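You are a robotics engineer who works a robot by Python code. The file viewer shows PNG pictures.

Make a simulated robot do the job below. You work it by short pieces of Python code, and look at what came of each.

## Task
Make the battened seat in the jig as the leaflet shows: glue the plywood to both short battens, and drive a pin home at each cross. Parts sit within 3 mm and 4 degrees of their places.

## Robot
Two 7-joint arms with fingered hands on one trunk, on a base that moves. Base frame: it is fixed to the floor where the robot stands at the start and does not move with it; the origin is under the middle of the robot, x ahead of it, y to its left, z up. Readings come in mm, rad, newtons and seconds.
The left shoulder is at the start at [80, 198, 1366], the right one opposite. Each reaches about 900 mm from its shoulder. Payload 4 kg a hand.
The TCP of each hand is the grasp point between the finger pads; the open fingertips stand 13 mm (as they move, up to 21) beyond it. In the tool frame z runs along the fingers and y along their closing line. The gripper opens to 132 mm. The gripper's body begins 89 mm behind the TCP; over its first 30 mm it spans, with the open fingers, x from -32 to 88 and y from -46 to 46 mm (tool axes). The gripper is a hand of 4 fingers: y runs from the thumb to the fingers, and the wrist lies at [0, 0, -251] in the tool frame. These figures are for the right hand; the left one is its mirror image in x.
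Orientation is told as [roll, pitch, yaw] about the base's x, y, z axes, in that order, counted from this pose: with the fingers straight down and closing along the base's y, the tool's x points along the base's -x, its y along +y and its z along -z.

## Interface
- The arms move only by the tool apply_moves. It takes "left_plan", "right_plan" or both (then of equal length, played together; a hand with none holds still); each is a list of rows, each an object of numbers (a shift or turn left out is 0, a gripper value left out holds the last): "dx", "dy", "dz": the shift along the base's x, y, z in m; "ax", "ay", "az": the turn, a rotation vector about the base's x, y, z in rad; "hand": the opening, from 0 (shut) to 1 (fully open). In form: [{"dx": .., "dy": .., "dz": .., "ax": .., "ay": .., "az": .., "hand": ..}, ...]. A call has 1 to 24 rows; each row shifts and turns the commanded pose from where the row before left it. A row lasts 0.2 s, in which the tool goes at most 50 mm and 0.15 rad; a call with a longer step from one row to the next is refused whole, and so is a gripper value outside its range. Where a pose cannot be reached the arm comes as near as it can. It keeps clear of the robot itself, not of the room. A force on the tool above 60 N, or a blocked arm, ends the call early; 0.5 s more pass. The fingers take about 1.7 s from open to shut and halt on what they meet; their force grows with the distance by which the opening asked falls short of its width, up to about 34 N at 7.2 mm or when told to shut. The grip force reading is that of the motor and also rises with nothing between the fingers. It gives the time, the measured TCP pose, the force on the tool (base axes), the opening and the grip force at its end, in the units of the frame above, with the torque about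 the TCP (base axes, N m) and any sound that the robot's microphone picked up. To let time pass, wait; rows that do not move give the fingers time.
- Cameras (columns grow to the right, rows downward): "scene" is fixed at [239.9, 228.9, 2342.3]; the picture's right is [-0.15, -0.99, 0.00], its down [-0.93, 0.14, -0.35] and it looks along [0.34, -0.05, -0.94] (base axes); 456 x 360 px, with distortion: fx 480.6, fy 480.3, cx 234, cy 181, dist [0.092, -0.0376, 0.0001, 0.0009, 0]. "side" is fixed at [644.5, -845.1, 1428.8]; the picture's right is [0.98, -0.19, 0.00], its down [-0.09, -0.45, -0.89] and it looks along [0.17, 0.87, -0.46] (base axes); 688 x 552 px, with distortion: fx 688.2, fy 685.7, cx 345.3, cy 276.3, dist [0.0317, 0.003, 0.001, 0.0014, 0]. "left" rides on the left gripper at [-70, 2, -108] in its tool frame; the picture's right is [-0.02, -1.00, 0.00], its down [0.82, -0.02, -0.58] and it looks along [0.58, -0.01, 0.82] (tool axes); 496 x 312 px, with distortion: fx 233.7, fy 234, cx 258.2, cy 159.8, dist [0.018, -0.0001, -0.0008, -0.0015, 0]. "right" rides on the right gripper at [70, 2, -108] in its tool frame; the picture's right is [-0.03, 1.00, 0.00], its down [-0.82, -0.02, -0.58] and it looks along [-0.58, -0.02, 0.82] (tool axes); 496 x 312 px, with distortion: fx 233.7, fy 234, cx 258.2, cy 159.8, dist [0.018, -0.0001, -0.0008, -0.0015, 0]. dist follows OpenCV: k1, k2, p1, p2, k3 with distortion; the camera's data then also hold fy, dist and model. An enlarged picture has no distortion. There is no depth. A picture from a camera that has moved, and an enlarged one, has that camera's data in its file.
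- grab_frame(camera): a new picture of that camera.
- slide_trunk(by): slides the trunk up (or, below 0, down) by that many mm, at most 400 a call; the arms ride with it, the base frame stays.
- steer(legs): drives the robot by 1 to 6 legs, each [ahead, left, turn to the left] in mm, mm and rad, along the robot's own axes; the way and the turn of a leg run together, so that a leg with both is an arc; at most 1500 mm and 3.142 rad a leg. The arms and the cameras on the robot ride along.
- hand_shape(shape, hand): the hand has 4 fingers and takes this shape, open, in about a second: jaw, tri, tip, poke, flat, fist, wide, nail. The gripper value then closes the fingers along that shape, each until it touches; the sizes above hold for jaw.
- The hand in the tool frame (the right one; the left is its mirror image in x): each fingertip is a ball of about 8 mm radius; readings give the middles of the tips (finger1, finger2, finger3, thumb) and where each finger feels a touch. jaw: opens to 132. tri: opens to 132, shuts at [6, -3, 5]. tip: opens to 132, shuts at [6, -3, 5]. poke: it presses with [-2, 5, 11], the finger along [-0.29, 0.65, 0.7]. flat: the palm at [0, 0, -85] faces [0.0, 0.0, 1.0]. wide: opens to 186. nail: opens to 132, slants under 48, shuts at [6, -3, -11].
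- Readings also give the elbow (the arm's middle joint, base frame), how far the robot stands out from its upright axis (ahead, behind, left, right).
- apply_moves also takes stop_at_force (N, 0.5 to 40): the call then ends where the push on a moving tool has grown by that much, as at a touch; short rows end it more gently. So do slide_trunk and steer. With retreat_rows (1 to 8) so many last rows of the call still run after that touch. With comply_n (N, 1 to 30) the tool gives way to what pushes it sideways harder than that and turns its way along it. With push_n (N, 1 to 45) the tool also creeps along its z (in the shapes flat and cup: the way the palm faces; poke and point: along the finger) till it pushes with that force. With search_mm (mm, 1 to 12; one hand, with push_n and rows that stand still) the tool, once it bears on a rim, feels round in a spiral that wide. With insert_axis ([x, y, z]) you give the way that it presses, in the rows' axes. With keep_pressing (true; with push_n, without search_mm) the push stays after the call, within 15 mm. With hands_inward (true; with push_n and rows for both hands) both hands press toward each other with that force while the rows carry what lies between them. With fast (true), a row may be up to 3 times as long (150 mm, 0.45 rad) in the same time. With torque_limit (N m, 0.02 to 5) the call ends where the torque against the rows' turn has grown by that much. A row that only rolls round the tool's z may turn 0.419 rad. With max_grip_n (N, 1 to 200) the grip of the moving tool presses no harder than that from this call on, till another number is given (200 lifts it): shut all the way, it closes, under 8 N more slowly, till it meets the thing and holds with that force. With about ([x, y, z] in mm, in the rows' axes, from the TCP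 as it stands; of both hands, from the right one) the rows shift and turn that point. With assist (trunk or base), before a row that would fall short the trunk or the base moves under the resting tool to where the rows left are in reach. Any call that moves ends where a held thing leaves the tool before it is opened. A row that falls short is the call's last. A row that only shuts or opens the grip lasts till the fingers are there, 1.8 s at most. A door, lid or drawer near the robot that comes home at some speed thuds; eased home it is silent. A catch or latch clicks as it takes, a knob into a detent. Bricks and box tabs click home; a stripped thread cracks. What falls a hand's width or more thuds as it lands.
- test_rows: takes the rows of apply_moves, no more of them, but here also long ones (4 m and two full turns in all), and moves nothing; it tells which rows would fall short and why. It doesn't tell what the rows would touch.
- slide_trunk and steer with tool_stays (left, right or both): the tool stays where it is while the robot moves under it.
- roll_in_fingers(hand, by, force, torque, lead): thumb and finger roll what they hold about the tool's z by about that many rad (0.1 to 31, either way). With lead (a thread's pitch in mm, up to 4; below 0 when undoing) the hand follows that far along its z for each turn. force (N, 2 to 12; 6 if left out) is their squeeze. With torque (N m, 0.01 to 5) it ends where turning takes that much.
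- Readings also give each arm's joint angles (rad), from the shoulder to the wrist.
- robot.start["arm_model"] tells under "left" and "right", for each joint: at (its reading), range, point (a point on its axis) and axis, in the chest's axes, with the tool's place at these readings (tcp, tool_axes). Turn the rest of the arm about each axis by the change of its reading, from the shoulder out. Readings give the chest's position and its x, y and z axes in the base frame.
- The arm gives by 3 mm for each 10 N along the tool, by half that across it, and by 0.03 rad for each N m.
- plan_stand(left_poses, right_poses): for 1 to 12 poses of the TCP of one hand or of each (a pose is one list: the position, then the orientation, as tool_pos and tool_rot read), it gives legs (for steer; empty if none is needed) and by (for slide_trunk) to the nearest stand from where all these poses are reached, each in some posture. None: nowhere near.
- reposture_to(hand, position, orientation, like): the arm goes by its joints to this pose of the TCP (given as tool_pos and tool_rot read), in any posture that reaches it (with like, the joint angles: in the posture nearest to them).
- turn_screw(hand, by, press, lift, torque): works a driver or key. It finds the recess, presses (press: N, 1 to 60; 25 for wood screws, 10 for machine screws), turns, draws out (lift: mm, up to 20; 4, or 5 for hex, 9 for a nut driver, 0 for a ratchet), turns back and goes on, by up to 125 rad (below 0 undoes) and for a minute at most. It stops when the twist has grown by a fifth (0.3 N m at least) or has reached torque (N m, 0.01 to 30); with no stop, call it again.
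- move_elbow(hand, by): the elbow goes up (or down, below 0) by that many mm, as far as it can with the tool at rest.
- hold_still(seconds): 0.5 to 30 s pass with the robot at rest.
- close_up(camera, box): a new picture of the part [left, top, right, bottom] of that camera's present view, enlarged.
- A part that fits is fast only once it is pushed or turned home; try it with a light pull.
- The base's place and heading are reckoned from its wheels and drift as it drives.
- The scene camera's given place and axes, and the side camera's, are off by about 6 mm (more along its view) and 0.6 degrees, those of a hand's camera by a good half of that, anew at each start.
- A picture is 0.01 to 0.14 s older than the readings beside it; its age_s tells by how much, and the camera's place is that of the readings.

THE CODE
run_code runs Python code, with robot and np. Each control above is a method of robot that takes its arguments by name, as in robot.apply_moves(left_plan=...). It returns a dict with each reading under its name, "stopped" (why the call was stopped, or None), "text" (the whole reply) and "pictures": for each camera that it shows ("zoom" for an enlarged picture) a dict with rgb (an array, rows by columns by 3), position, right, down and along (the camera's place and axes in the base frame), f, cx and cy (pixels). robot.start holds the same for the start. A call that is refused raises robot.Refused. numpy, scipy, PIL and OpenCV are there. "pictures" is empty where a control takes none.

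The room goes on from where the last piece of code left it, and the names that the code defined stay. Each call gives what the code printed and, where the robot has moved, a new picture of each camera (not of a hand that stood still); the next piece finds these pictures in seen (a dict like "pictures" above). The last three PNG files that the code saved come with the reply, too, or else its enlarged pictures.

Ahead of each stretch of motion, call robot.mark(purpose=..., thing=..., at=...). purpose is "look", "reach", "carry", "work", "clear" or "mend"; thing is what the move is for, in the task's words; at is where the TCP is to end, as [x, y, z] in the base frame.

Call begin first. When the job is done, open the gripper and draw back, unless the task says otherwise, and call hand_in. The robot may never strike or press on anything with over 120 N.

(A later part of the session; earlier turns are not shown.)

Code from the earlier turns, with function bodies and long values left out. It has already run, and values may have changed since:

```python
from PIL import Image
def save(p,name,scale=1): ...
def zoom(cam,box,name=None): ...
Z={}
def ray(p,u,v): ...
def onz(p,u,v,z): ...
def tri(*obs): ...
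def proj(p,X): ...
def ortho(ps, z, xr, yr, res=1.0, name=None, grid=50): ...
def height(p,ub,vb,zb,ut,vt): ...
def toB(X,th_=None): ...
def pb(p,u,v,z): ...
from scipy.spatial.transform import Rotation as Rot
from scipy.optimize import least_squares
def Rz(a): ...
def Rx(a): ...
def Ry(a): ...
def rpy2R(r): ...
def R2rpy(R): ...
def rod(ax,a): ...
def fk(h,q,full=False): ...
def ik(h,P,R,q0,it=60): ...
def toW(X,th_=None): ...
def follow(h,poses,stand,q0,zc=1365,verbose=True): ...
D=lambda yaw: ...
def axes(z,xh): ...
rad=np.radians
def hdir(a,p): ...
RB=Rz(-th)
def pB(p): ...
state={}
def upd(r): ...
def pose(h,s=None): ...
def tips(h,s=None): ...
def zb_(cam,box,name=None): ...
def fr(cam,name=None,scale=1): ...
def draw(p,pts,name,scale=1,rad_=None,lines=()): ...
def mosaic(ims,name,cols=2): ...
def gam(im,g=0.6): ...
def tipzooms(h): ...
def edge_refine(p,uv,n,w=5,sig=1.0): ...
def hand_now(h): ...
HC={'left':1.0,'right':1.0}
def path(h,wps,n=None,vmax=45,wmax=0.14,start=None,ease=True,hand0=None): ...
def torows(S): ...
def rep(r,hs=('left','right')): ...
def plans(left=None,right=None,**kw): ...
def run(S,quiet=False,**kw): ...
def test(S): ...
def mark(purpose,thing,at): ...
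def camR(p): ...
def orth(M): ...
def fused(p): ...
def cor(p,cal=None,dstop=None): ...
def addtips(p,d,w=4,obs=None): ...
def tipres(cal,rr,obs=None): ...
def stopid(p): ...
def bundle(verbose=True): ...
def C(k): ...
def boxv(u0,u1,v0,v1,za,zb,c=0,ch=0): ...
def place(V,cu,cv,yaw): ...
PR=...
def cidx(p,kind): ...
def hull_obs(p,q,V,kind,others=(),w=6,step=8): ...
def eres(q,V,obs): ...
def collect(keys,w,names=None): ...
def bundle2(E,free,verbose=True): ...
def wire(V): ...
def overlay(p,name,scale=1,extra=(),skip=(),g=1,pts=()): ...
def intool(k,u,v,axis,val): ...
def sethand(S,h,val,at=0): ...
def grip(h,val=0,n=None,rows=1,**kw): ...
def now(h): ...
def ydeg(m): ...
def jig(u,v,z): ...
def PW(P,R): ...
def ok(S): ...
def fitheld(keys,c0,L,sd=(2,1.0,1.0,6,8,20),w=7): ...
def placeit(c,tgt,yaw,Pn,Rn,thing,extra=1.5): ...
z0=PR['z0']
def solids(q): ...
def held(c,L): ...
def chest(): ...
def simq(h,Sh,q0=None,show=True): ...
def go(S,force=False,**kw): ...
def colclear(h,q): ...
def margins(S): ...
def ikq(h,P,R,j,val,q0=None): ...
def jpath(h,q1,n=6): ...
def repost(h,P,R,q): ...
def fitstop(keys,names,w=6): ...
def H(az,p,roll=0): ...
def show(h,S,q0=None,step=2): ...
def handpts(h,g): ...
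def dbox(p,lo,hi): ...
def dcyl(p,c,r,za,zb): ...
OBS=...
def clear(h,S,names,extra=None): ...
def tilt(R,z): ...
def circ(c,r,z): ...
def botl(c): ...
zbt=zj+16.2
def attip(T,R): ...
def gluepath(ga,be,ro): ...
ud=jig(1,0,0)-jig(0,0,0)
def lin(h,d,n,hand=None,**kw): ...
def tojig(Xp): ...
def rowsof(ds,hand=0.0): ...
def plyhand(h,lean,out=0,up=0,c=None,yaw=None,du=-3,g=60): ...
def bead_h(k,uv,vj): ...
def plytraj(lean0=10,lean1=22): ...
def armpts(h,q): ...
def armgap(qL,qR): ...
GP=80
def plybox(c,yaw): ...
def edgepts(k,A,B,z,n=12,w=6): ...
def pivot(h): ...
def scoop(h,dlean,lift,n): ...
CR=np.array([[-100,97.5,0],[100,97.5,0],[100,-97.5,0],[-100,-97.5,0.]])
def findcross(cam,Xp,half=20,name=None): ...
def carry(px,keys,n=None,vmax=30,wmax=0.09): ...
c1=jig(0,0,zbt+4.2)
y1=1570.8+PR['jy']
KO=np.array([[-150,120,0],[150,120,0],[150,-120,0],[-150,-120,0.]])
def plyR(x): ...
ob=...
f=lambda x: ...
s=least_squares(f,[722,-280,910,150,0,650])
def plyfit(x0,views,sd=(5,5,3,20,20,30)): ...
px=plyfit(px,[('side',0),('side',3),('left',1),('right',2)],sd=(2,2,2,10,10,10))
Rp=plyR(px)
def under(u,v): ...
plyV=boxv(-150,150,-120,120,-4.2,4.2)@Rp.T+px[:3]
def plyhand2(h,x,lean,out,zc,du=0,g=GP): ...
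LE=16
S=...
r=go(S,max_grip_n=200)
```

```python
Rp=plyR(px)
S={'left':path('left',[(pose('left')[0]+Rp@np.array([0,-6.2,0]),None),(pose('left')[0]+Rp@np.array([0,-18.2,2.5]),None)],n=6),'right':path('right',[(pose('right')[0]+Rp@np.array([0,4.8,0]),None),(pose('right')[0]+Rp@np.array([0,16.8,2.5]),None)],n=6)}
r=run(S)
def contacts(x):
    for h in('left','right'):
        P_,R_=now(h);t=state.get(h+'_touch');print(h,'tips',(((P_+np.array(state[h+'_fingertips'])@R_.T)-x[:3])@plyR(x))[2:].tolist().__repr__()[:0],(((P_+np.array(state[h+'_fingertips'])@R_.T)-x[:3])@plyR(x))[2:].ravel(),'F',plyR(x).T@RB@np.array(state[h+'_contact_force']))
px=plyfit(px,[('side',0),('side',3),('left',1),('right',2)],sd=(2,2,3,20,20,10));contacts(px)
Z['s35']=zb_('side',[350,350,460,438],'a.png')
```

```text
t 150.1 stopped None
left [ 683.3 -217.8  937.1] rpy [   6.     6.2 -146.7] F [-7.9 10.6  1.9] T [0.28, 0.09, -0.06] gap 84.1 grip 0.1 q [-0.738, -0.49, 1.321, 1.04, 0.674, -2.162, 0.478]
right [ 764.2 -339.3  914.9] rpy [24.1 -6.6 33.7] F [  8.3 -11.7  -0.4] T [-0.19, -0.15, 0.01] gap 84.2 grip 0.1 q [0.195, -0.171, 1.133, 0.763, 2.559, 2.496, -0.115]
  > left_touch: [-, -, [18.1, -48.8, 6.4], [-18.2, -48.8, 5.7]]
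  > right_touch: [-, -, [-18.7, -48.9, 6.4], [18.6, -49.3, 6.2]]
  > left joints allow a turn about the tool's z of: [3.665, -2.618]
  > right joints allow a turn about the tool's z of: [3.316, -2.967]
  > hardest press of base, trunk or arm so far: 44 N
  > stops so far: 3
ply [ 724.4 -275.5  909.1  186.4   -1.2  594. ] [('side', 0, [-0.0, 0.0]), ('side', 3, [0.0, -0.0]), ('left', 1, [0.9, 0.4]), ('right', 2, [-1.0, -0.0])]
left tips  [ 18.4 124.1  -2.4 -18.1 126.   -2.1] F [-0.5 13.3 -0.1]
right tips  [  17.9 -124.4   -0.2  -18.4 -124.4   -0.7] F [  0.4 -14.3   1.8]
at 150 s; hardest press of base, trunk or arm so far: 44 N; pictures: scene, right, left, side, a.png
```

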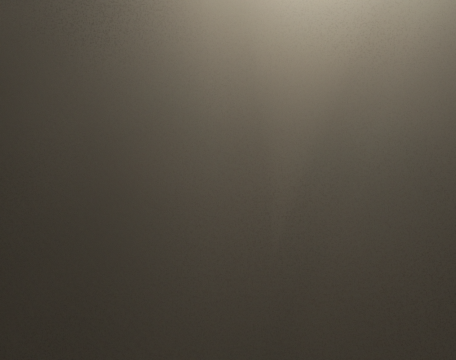

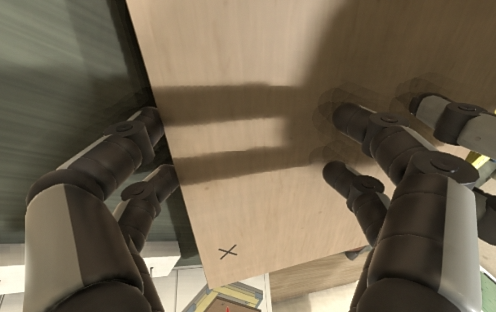

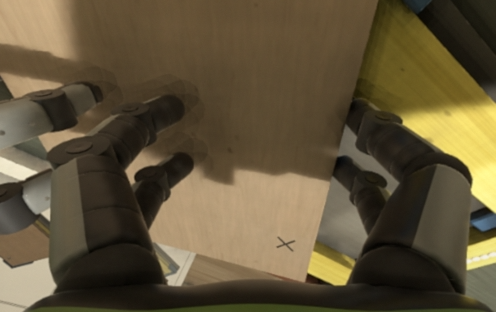

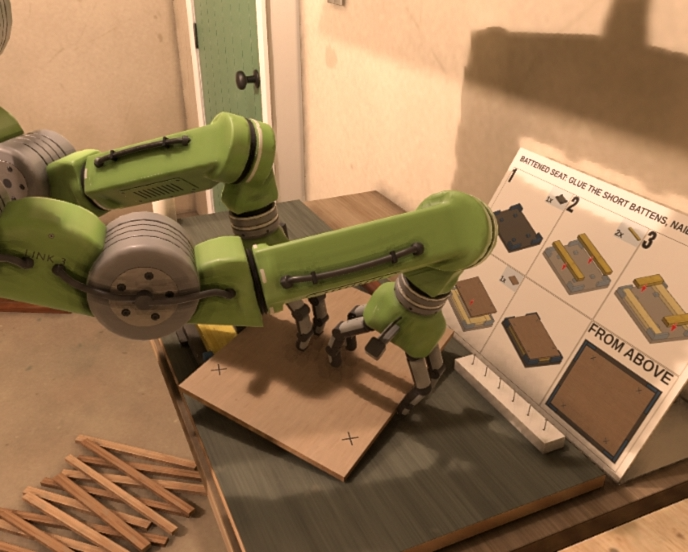

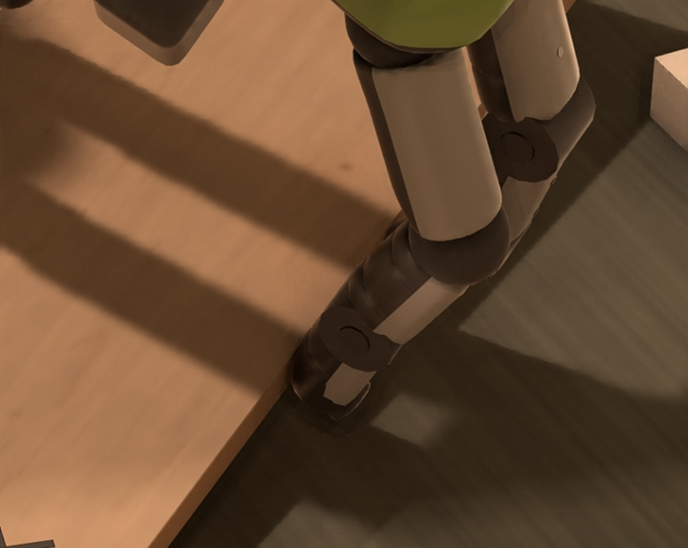

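```python
def carry(px,keys,n=None,vmax=22,wmax=0.07,tight=0):
    c=px[:3];R=plyR(px)
    Sp=path('left',[(k[0],k[1] if np.ndim(k[1]) else Rz(k[1]/1000)) for k in keys],start=(c,R),vmax=vmax,wmax=wmax,n=n);out={}
    for h in('left','right'):
        P0,R0=pose(h);o=R.T@(P0-c);Ro=R.T@R0;s=1 if h=='left' else -1
        out[h]=[(a+b@(o-np.array([0,s*tight*min(1,i/2),0])),b@Ro,HC[h]) for i,(a,b,_) in enumerate(Sp)]
    return out,Sp
keys=[(px[:3]+(0,0,11),plyR(px*[1,1,1,0.9,1,1])),(np.array([px[0],px[1]+4,934]),px[5]+20)]
S,Sp=carry(px,keys,vmax=8,wmax=0.04,tight=2.0);print(len(Sp))
mark('carry','plywood',plyhand2('left',np.r_[c1,0,0,y1],LE,-10,0)[0])
r=go(S)
px=plyfit(np.r_[keys[-1][0]-(0,0,3),0,0,keys[-1][1]],[('side',0),('side',3),('side',2),('left',1),('right',2)]);contacts(px)
```

```text
9
left end [-0.63, -0.62, 1.33, 1.2, 0.77, -2.05, 0.37] min [-0.74, -0.62, 1.32, 1.04, 0.67, -2.17, 0.37] max [-0.63, -0.49, 1.34, 1.2, 0.77, -2.05, 0.48] err 0.001
  column clearance 96
right end [0.07, -0.23, 1.31, 0.74, 2.31, 2.59, -0.1] min [0.07, -0.23, 1.12, 0.74, 2.31, 2.49, -0.12] max [0.19, -0.17, 1.31, 0.77, 2.56, 2.59, -0.1] err 0.001
  column clearance 62
t 152.2 stopped None
left [ 679.4 -206.5  946.6] rpy [  13.9    0.3 -145. ] F [-16.6  22.5  -1.7] T [0.3, 0.24, -0.09] gap 80.0 grip 0.0 q [-0.627, -0.63, 1.337, 1.199, 0.768, -2.059, 0.375]
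right [ 769.1 -336.   954.4] rpy [14.2 -0.4 35.7] F [ 15.2 -21.8  -0.9] T [-0.38, -0.28, 0.06] gap 79.6 grip 0.1 q [0.075, -0.227, 1.321, 0.735, 2.292, 2.595, -0.119]
  > left_touch: [-, -, [17.9, -44.5, 5.6], [-17.5, -44.2, 5.9]]
  > right_touch: [-, -, [-17.7, -44.1, 6.7], [18.1, -44.2, 6.5]]
  > left joints allow a turn about the tool's z of: [3.665, -2.618]
  > right joints allow a turn about the tool's z of: [3.316, -2.967]
  > hardest press of base, trunk or arm so far: 44 N
  > stops so far: 3
code82:19: RuntimeWarning: Mean of empty slice.
  P=pts[mm&(rr>rr.max()*0.25)];mu=P.mean(0);nn=np.linalg.svd(P-mu)[2][1];A.append(nn);B.append(nn@mu)
numpy/_core/_methods.py:136: RuntimeWarning: invalid value encountered in divide
  ret = um.true_divide(
Traceback (most recent call last):
  File "code88", line 13, in <module>
    px=plyfit(np.r_[keys[-1][0]-(0,0,3),0,0,keys[-1][1]],[('side',0),('side',3),('side',2),('left',1),('right',2)]);contacts(px)
  File "code85", line 18, in plyfit
    s=least_squares(f,x0);print('ply',s.x,[(o[3],o[1],np.round(e,1).tolist()) for o,e in zip(obs,f(s.x,True))]);return s.x
ValueError: Residuals are not finite in the initial point.
at 152 s; hardest press of base, trunk or arm so far: 44 N; pictures: scene, right, left, side, 349_zoom.png, 351_zoom.png, 353_zoom.png
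```

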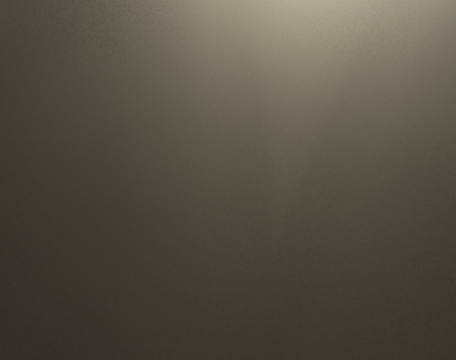

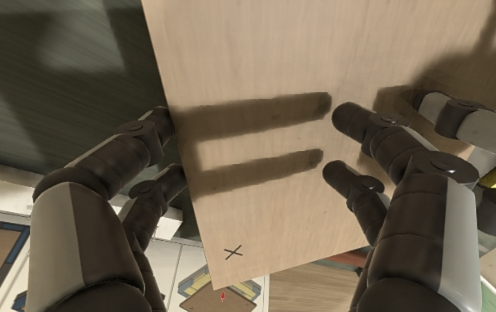

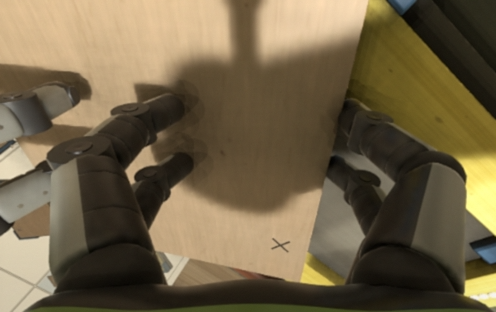

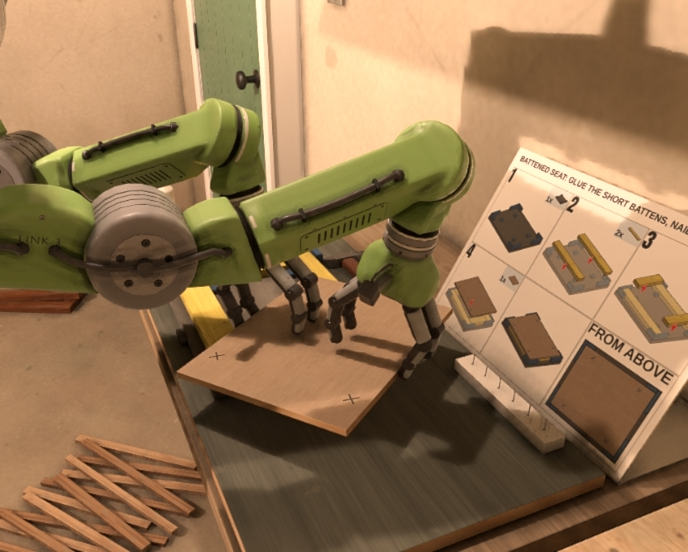

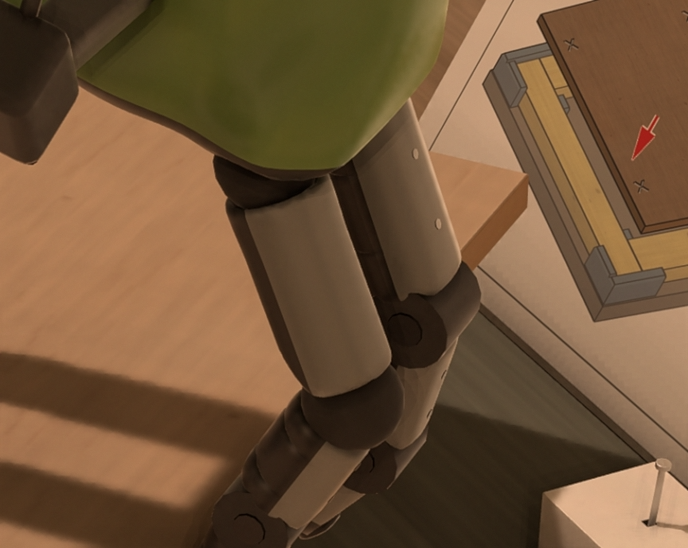

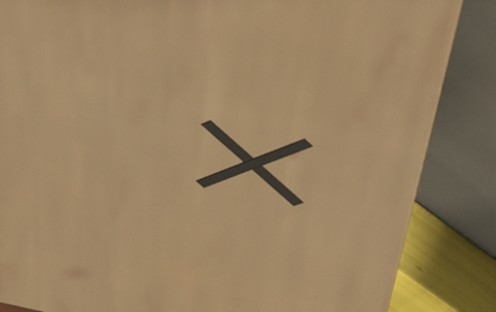

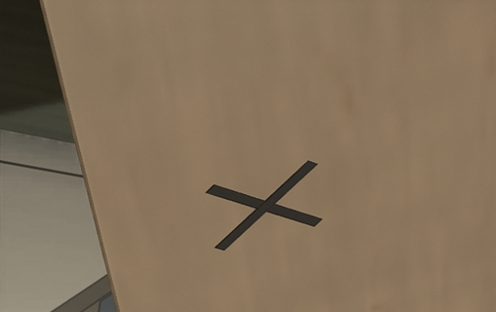

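```python
px=plyfit(np.r_[keys[-1][0]-(0,0,3),0,0,keys[-1][1]],[('side',0),('side',3),('left',1),('right',2)]);contacts(px)
keys=[((c1[0]+4,-190,931),px[5]+450),((c1[0]+1,c1[1]-18,929),y1-90),((c1[0],c1[1],c1[2]+17),y1)]
S,Sp=carry(px,keys,vmax=22,wmax=0.07);print(len(Sp),margins(S),ok(S))
Q1=simq('left',S['left'],show=False);Q2=simq('right',S['right'],show=False);print(min(armgap(a,b) for a,b in zip(Q1,Q2)))
print(clear('right',S['right'],['leaflet','fences']),clear('left',S['left'],['fences','frame']))
```

```text
ply [ 724.8 -270.5  934.8  -24.3  -17.7  612.3] [('side', 0, [-0.0, 0.1]), ('side', 3, [0.0, -0.1]), ('left', 1, [0.2, 0.7]), ('right', 2, [-0.4, -0.7])]
left tips  [ 18.8 124.9  -1.2 -17.8 124.4  -1.7] F [-0.6 28.  -0.9]
right tips  [  17.6 -124.1   -0.7  -18.5 -125.4   -0.9] F [ -0.1 -26.5  -1.7]
left end [-0.52, -1.09, 1.43, 1.48, 0.56, -2.01, 1.15] min [-0.63, -1.09, 1.33, 1.2, 0.56, -2.05, 0.37] max [-0.52, -0.63, 1.43, 1.48, 0.77, -2.01, 1.15] err 0.001
  column clearance 78
MARGIN left
right end [-0.5, 0.52, 0.75, 0.34, 2.41, 2.35, -0.35] min [-0.5, -0.22, 0.75, 0.34, 2.29, 2.35, -0.35] max [0.07, 0.52, 1.31, 0.73, 2.41, 2.59, -0.11] err 0.001
  column clearance 64
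17 False True
28.763228682005916
{'leaflet': array([143, 141, 137, 133, 129, 125, 122, 120, 117, 116, 114, 114, 113, 114, 116, 114, 177]), 'fences': array([55, 51, 46, 41, 40, 34, 18, 11, 11, 10, 11, 10, 22, 41, 62, 76, 83])} {'fences': array([41, 39, 36, 34, 33, 34, 36, 39, 44, 49, 55, 61, 68, 74, 79, 82, 83]), 'frame': array([17, 17, 17, 17, 17, 17, 17, 17, 17, 17, 17, 17, 16, 16, 15, 12, 11])}
at 152 s; hardest press of base, trunk or arm so far: 44 N; pictures: scene, side, 358_zoom.png, 360_zoom.png, 362_zoom.png
```

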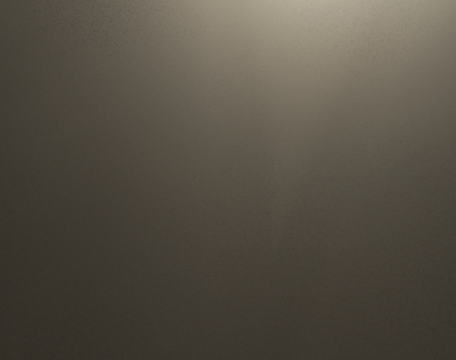

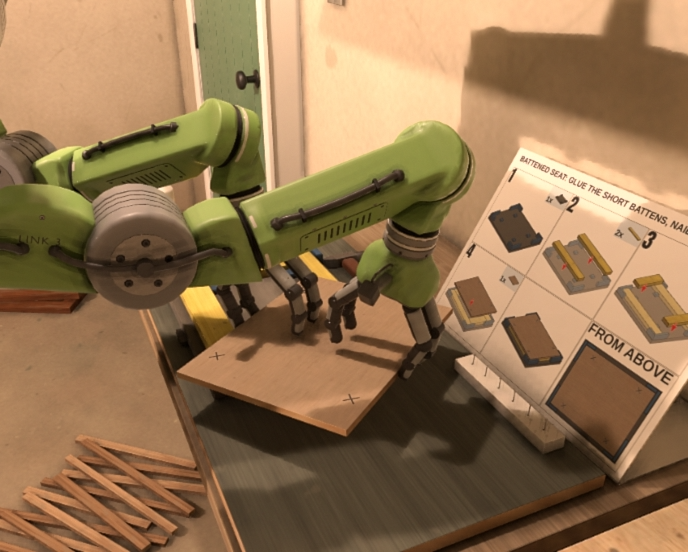

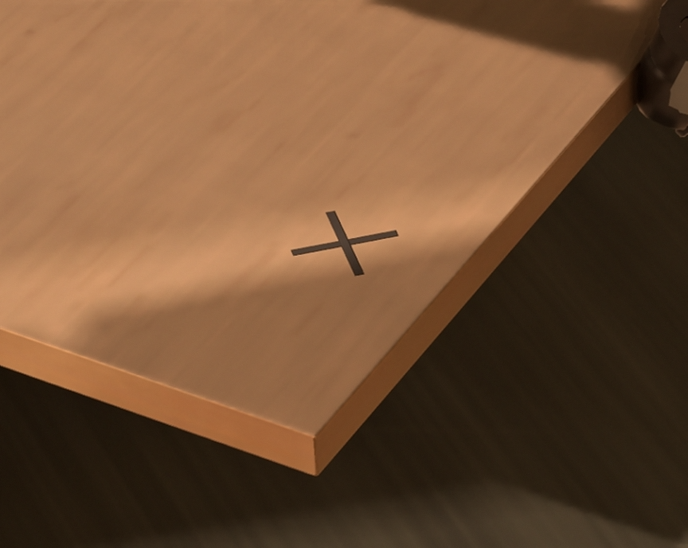

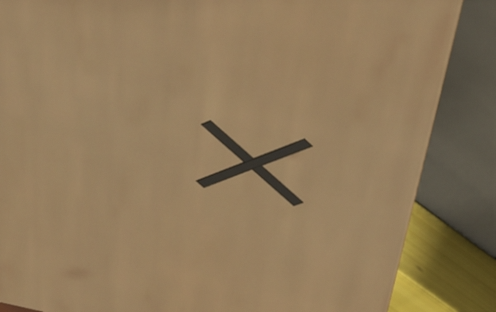

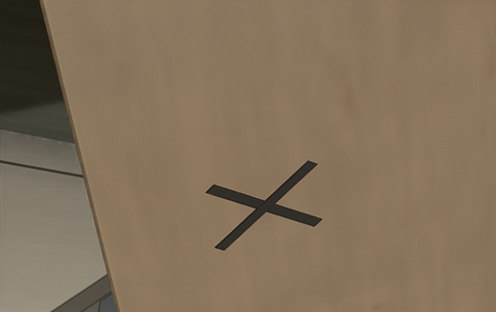

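```python
def carry(px,keys,n=None,vmax=22,wmax=0.07,off=11.0,ease=True):
    c=px[:3];R=plyR(px)
    Sp=path('left',[(k[0],k[1] if np.ndim(k[1]) else Rz(k[1]/1000)) for k in keys],start=(c,R),vmax=vmax,wmax=wmax,n=n,ease=ease);out={}
    for h in('left','right'):
        P0,R0=pose(h);s=1 if h=='left' else -1;o=R.T@(P0-c)-np.array([0,s*off,0]);Ro=R.T@R0
        out[h]=[(a+b@o,b@Ro,HC[h]) for a,b,_ in Sp]
    return out,Sp
keys=[((c1[0]+4,-190,932),px[5]+450),((c1[0]+1,c1[1]-18,930),y1-90),((c1[0],c1[1],c1[2]+19),y1)]
S,Sp=carry(px,keys,vmax=20,wmax=0.06);print(len(Sp))
mark('carry','plywood',S['left'][-1][0]-(10,0,19))
if ok(S): r=run(S)
```

```text
19
t 156.3 stopped None
left [637.7 -80.5 940.7] rpy [ 12.4   0.6 -91.4] F [-32.   -0.4  -1.5] T [0.02, 0.44, -0.06] gap 78.9 grip 0.0 q [-0.524, -1.087, 1.426, 1.501, 0.564, -2.028, 1.155]
right [796.7 -85.9 946.5] rpy [15.6 -0.1 89.8] F [32.7 -1.1 -0.8] T [0.02, -0.53, -0.02] gap 78.1 grip 0.1 q [-0.497, 0.51, 0.785, 0.335, 2.382, 2.377, -0.37]
  > left_touch: [-, -, [17.7, -43.7, 5.9], [-17.8, -42.9, 6.0]]
  > right_touch: [-, -, [-19.1, -43.8, 7.1], [18.4, -43.3, 7.6]]
  > left joints allow a turn about the tool's z of: [4.538, -1.745]
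  > right joints allow a turn about the tool's z of: [3.665, -2.618]
  > hardest press of base, trunk or arm so far: 44 N
  > stops so far: 3
at 156 s; hardest press of base, trunk or arm so far: 44 N; pictures: scene, right, left, side
```

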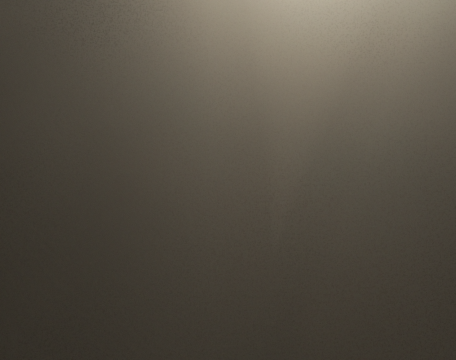

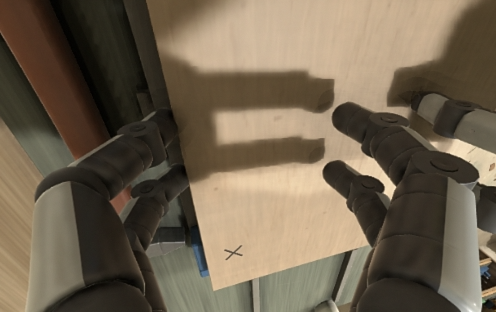

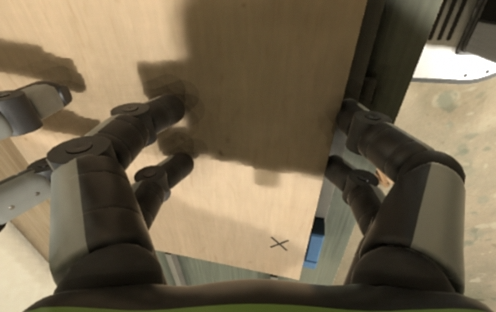

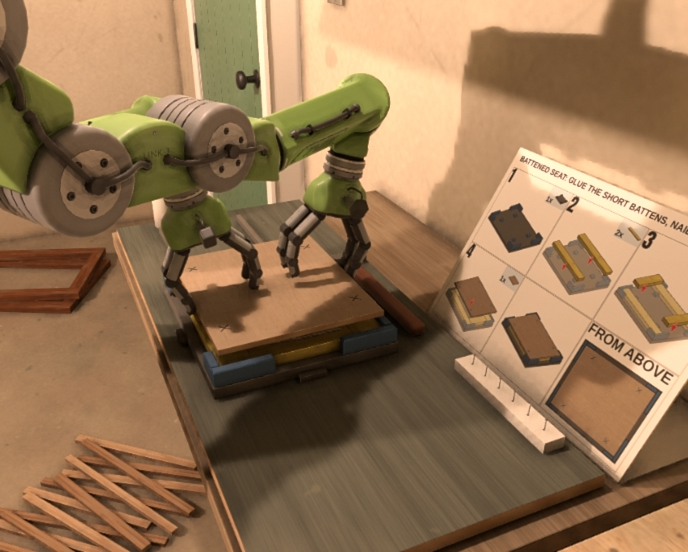

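```python
px=plyfit(np.r_[c1+(0,0,19),0,0,y1],[('side',0),('side',1),('side',2),('side',3),('left',1),('right',2)]);contacts(px);print('target',c1,y1)
plyV=boxv(-150,150,-120,120,-4.2,4.2)@plyR(px).T+px[:3]
Z['s36']=zb_('side',[185,305,295,393]);Z['s37']=zb_('side',[305,275,415,363]);Z['L49']=zb_('left',[255,205,355,290]);Z['R16']=zb_('right',[160,210,260,300])
ims=[]
for k in('s36','s37','L49','R16'):
    overlay(k,'a.png',1,extra=[plyV],skip=['l1','l2','s1','s2']+['st'+a for a in('NL','NR','FL','FR')],g=0.8);ims.append(np.array(Image.open('a.png')))
mosaic(ims,'a.png')
```

```text
ply [ 716.7  -81.9  928.5   -5.8  -14.1 1546.1] [('side', 0, [0.0, 0.0]), ('side', 1, [-0.0, 0.1]), ('side', 2, [-0.0, -0.1]), ('side', 3, [-0.0, -0.0]), ('left', 1, [-0.0, 0.7]), ('right', 2, [-0.4, -0.7])]
left tips  [ 18.  124.2  -0.5 -18.7 124.7  -1.2] F [-1.2 32.  -1.1]
right tips  [  17.6 -124.1   -0.5  -17.6 -125.    -0.3] F [ -0.3 -32.7  -1.3]
target [715.7 -83.4 907.4] 1558.0460982846587
at 156 s; hardest press of base, trunk or arm so far: 44 N; pictures: a.png
```

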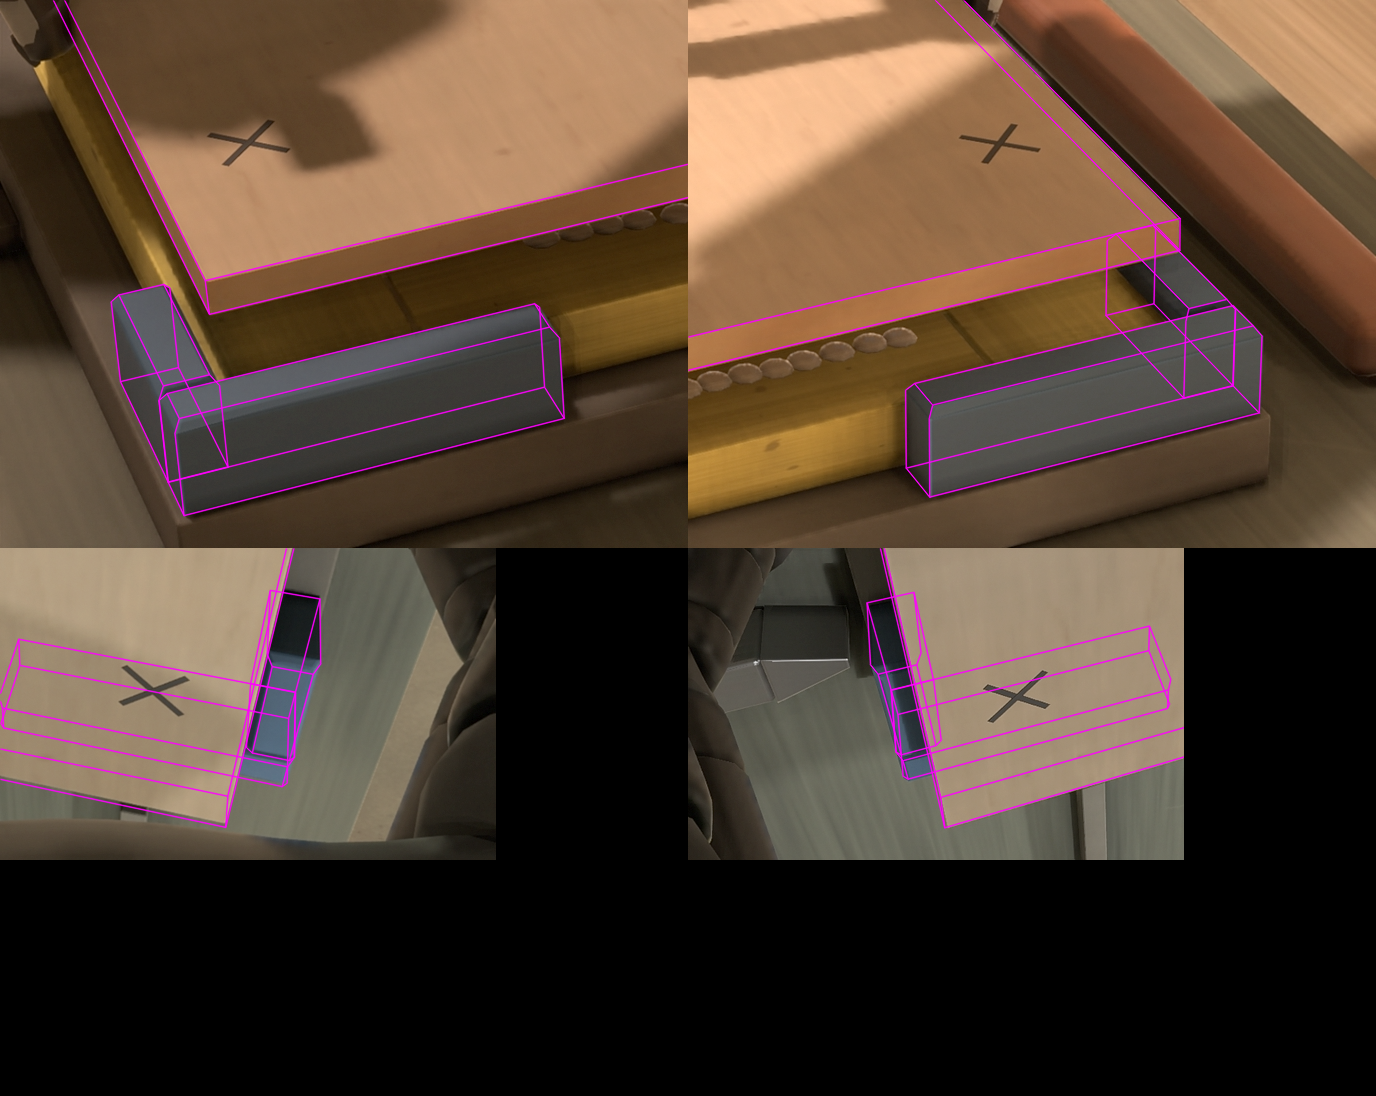

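```python
S,Sp=carry(px,[(c1+(0,0,10),y1)],n=4,off=13)
r=run(S)
px=plyfit(np.r_[c1+(0,0,10),0,0,y1],[('side',0),('side',1),('side',2),('side',3),('left',1),('right',2)]);contacts(px);print('target',c1,y1)
```

```text
t 157.6 stopped None
left [636.9 -83.8 932.3] rpy [ 11.9   0.6 -90.6] F [-33.2  -0.2  -2.6] T [-0.03, 0.39, -0.11] gap 78.6 grip 0.0 q [-0.538, -1.063, 1.41, 1.48, 0.56, -2.026, 1.182]
right [796.3 -88.  934.7] rpy [16.4 -0.5 90.4] F [32.6 -0.9 -1.4] T [0.04, -0.57, -0.02] gap 78.7 grip 0.1 q [-0.49, 0.525, 0.744, 0.339, 2.409, 2.354, -0.372]
  > left_touch: [-, -, [17.4, -43.6, 6.2], [-18.9, -43.0, 6.6]]
  > right_touch: [-, -, [-19.3, -44.2, 6.7], [18.8, -42.6, 6.9]]
  > left joints allow a turn about the tool's z of: [4.363, -1.745]
  > right joints allow a turn about the tool's z of: [3.665, -2.618]
  > hardest press of base, trunk or arm so far: 44 N
  > stops so far: 3
ply [ 715.9  -85.   918.1    7.5   -0.7 1560.9] [('side', 0, [-0.0, 0.0]), ('side', 1, [-0.0, 0.1]), ('side', 2, [0.0, 0.1]), ('side', 3, [0.0, -0.0]), ('left', 1, [0.0, 0.4]), ('right', 2, [-0.1, 0.4])]
left tips  [ 18.7 124.3  -0.8 -18.5 124.5  -1.7] F [-0.6 33.2 -2.6]
right tips  [  17.7 -124.1   -1.6  -19.3 -125.1   -1.8] F [ -0.6 -32.7  -1.4]
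target [715.7 -83.4 907.4] 1558.0460982846587
at 158 s; hardest press of base, trunk or arm so far: 44 N; pictures: scene, right, left, side, 396_zoom.png, 398_zoom.png, 400_zoom.png
```

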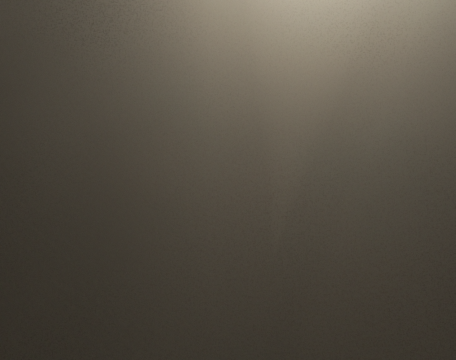

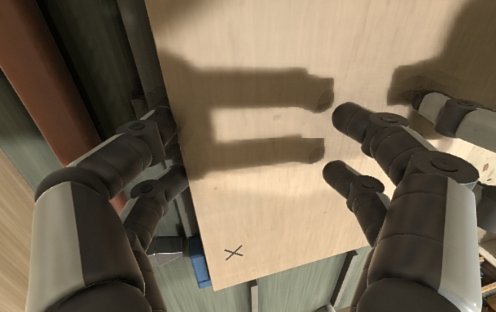

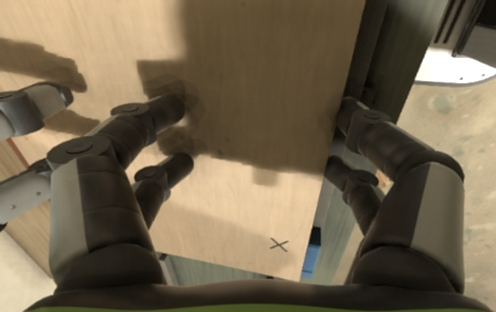

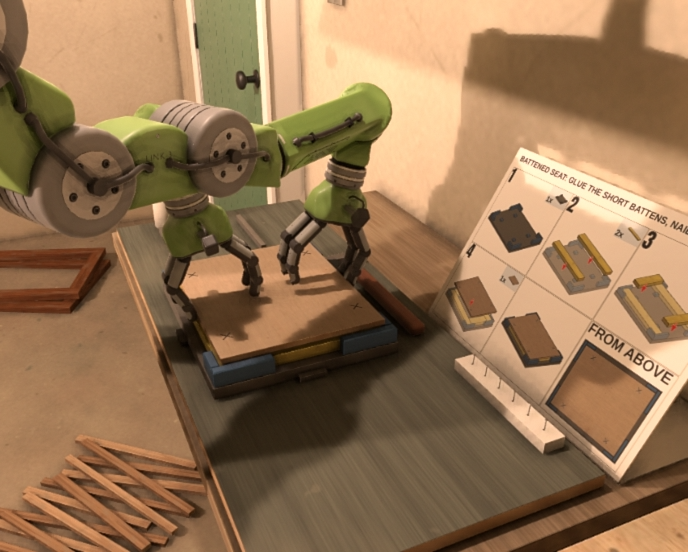

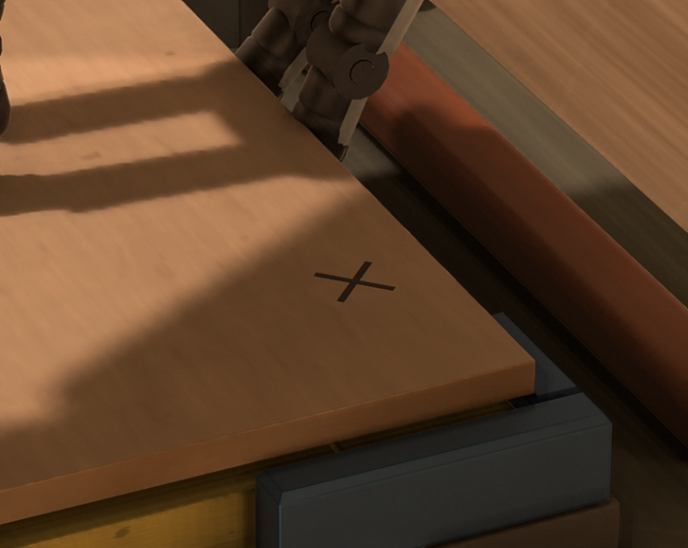

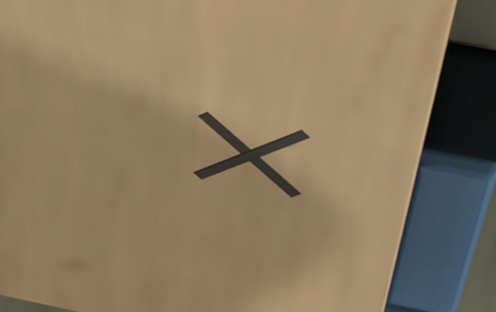

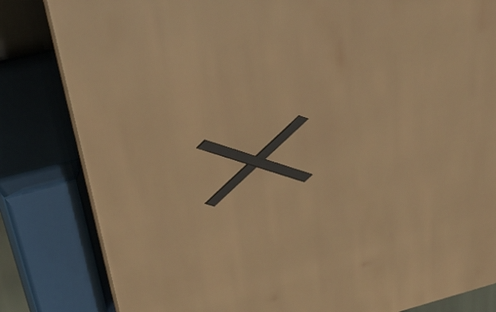

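```python
S,Sp=carry(px,[(c1+(0,-0.3,7.8),y1),(c1+(0,-0.3,-1.5),y1)],n=6,off=13,ease=False)
r=run(S,stop_at_force=7)
px=plyfit(np.r_[c1,0,0,y1],[('side',0),('side',1),('side',2),('side',3),('left',1),('right',2)]);contacts(px);print('target',c1,y1)
Z['s38']=zb_('side',[190,295,410,400],'a.png')
```

```text
t 159.4 stopped None
left [636.5 -80.7 921.9] rpy [ 11.3   0.2 -90.6] F [-31.4  -0.4   5. ] T [-0.04, 0.65, -0.13] gap 77.9 grip 0.0 q [-0.518, -1.051, 1.386, 1.466, 0.559, -1.998, 1.152]
right [796.6 -84.8 925.8] rpy [15.9 -0.2 90.1] F [32.  -1.1  3.7] T [-0.06, -0.7, -0.06] gap 77.2 grip 0.1 q [-0.496, 0.538, 0.695, 0.358, 2.429, 2.316, -0.339]
  > left_touch: [-, -, [18.6, -43.1, 5.4], [-18.4, -43.2, 6.1]]
  > right_touch: [-, -, [-17.6, -43.2, 6.0], [17.9, -42.4, 5.7]]
  > left joints allow a turn about the tool's z of: [4.363, -1.92]
  > right joints allow a turn about the tool's z of: [3.491, -2.618]
  > hardest press of base, trunk or arm so far: 44 N
  > stops so far: 3
ply [ 715.5  -82.9  909.1    1.7   -0.5 1559.5] [('side', 0, [0.0, 0.1]), ('side', 1, [-0.1, 0.0]), ('side', 2, [0.0, -0.0]), ('side', 3, [0.0, -0.0]), ('left', 1, [0.1, 0.6]), ('right', 2, [-0.7, -0.4])]
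left tips  [ 19.1 124.6  -2.  -18.2 124.4  -2.4] F [-0.7 31.4  5. ]
right tips  [  17.7 -124.2   -1.6  -18.2 -124.9   -1.3] F [ -0.7 -32.    3.7]
target [715.7 -83.4 907.4] 1558.0460982846587
at 159 s; hardest press of base, trunk or arm so far: 44 N; pictures: scene, right, left, side, a.png
```

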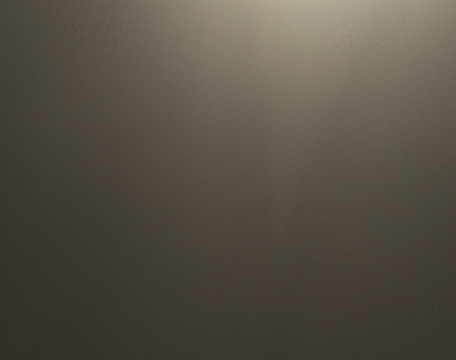

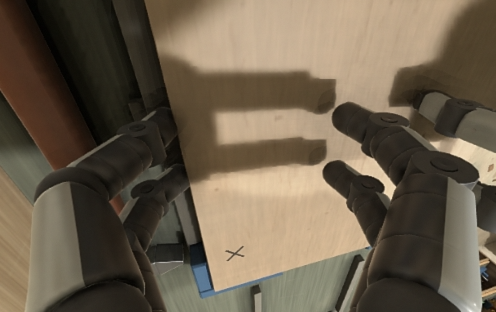

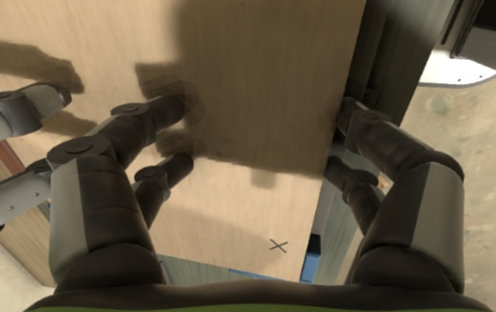

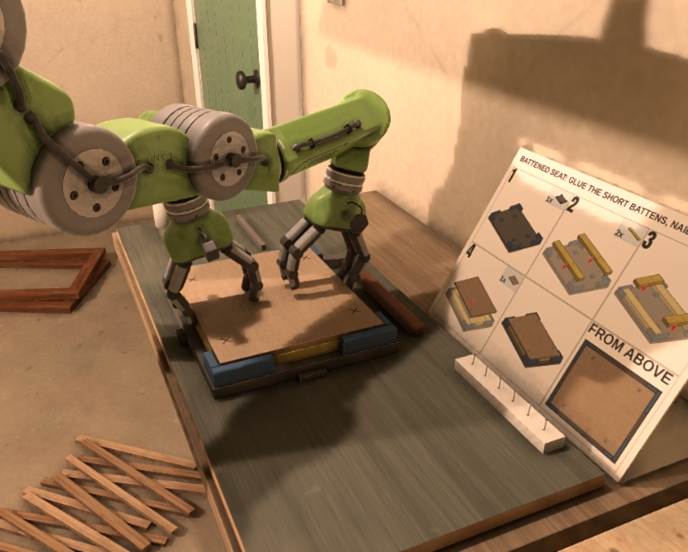

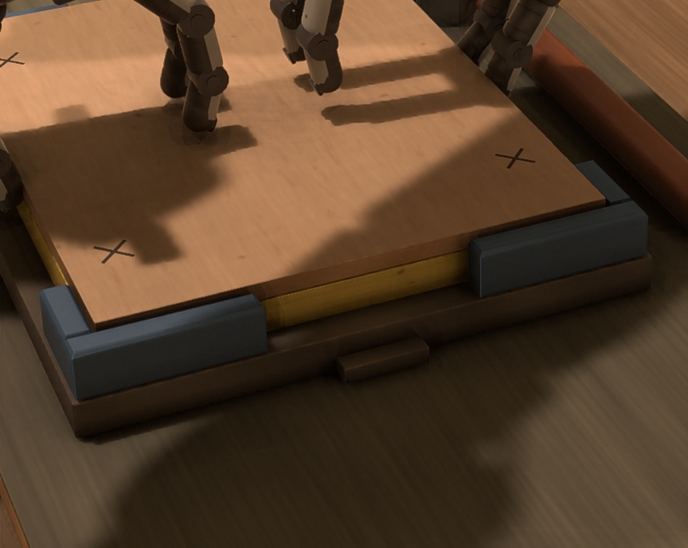

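```python
stL=pose('left');stR=pose('right')
S={'left':path('left',[(stL[0]-ud*19+(0,0,0.5),None)],n=6),'right':path('right',[(stR[0]+ud*19+(0,0,0.5),None)],n=6)}
mark('clear','plywood',stL[0]-ud*6)
r=go(S,force=True)
px=plyfit(np.r_[c1,0,0,y1],[('side',0),('side',1),('side',2),('side',3),('left',1),('right',2)]);contacts(px);print('target',c1,y1)
Z['s39']=zb_('side',[250,310,360,398],'a.png')
```

```text
left end [-0.55, -1.11, 1.38, 1.53, 0.55, -1.99, 1.18] min [-0.55, -1.11, 1.38, 1.46, 0.55, -2.0, 1.15] max [-0.51, -1.04, 1.39, 1.53, 0.56, -1.99, 1.18] err 0.0
  column clearance 77
MARGIN left
right end [-0.48, 0.69, 0.54, 0.32, 2.47, 2.25, -0.31] min [-0.5, 0.55, 0.54, 0.32, 2.43, 2.25, -0.33] max [-0.48, 0.69, 0.68, 0.35, 2.47, 2.31, -0.31] err 0.001
  column clearance 146
t 161.0 stopped None
left [625.4 -79.8 922.8] rpy [ 12.8  -0.  -90.3] F [-4.3  1.1 -1.4] T [0.05, 0.02, 0.02] gap 67.6 grip 0.1 q [-0.553, -1.094, 1.351, 1.557, 0.532, -1.979, 1.18]
right [806.3 -84.6 920.9] rpy [17.7 -0.3 90. ] F [5.4 0.7 2.6] T [0.03, -0.16, -0.14] gap 70.4 grip 0.1 q [-0.482, 0.661, 0.578, 0.302, 2.466, 2.279, -0.328]
  > left_touch: [-, -, [18.1, -32.7, 6.7], [-19.0, -33.1, 6.8]]
  > right_touch: [-, -, [-18.7, -32.3, 6.7], -]
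  > left joints allow a turn about the tool's z of: [4.363, -1.745]
  > right joints allow a turn about the tool's z of: [3.491, -2.618]
  > hardest press of base, trunk or arm so far: 44 N
  > stops so far: 3
ply [ 716.1  -79.6  909.    17.5  -12.7 1563.8] [('side', 0, [0.5, 1.4]), ('side', 1, [-0.6, -1.0]), ('side', 2, [1.0, 1.8]), ('side', 3, [-0.6, -1.4]), ('left', 1, [-1.2, 1.4]), ('right', 2, [2.6, 2.9])]
left tips  [ 17.  126.8   1.8 -20.9 126.8   2.4] F [ 1.   4.3 -1.4]
right tips  [  13.9 -124.7   -5.9  -23.5 -128.4   -8.3] F [ 0.8 -5.5  2.5]
target [715.7 -83.4 907.4] 1558.0460982846587
at 161 s; hardest press of base, trunk or arm so far: 44 N; pictures: scene, right, left, side, a.png
```

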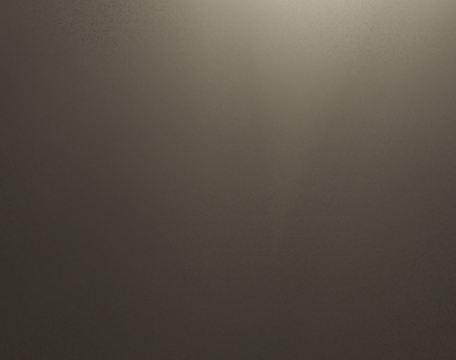

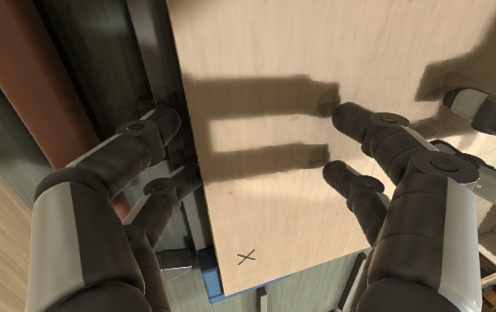

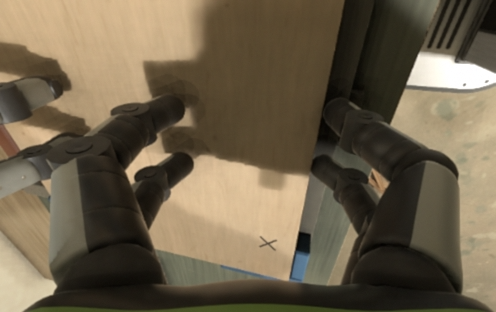

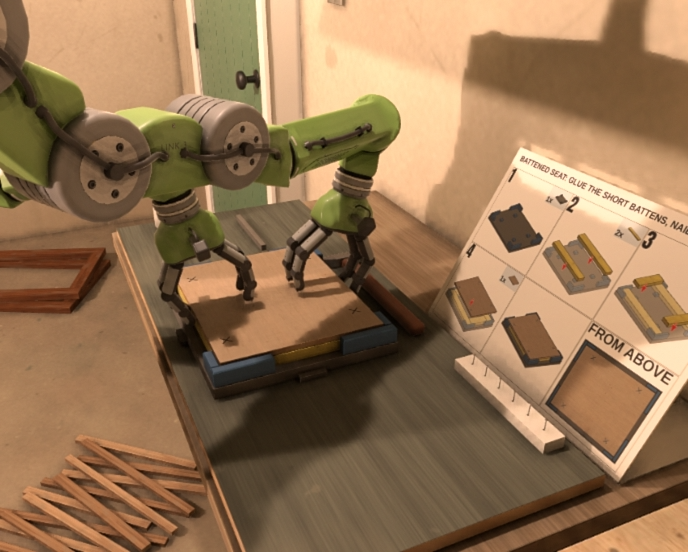

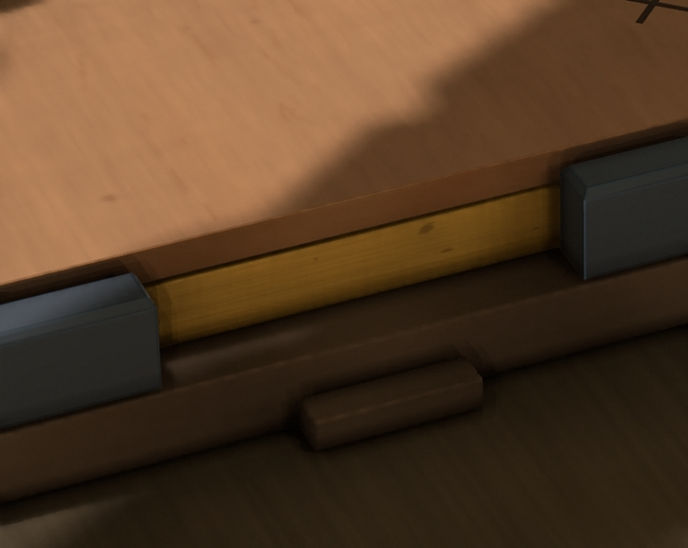

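```python
zp=zbt+8.8
stL=now('left');stR=now('right')
RLp=D(-90+ydeg(PR['jy']));RRp=D(90+ydeg(PR['jy']))
PLp=jig(0,122,zp+14.3);PRp=jig(0,-122,zp+14.3)
S=plans(left=[(stL[0]+(-1,0,16),Rx(0)@Ry(rad(3))@stL[1]),((668,-35,948),RLp),(PLp+(0,0,7),RLp)],right=[(stR[0]+(2,0,18),Ry(rad(-3))@stR[1]),((768,-140,948),RRp),(PRp+(0,0,7),RRp)],vmax=28)
OBS['top']=lambda p:dbox(p,(594,-234,z0),(837,68,zp))
print(np.degrees(R2rpy(S['left'][2][1])),np.degrees(R2rpy(S['right'][2][1])))
Q1=show('left',S['left'],step=1);Q2=show('right',S['right'],step=1);print([round(armgap(a,b)) for a,b in zip(Q1,Q2)]);print(clear('left',S['left'],['top']),clear('right',S['right'],['top']),ok(S))
```

```text
[  6.8  -0.  -90.4] [11.1 -0.2 89.8]
left end [-0.0, -0.65, 1.45, 1.05, 0.87, -2.34, 0.86] min [-0.54, -1.1, 1.35, 1.05, 0.54, -2.36, 0.86] max [-0.0, -0.65, 1.57, 1.56, 0.88, -1.98, 1.2] err 0.0
   [79, 78, 73, 70, 64, 49, 35, 23, 16, 12]
right end [-0.41, -0.51, 1.42, 0.94, 2.28, 2.33, -0.44] min [-0.5, -0.51, 0.56, 0.3, 2.27, 2.27, -0.44] max [-0.41, 0.68, 1.42, 0.94, 2.47, 2.34, -0.32] err 0.0
   [162, 157, 132, 103, 84, 76, 74, 74, 75, 76]
[39, 35, 28, 28, 30, 43, 65, 96, 121, 134]
{'top': array([ 5,  7, 13, 17, 21, 21, 18, 14,  9,  7])} {'top': array([ 4,  6, 12, 14, 19, 21, 19, 14,  9,  7])} True
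at 161 s; hardest press of base, trunk or arm so far: 44 N; pictures: scene, side
```

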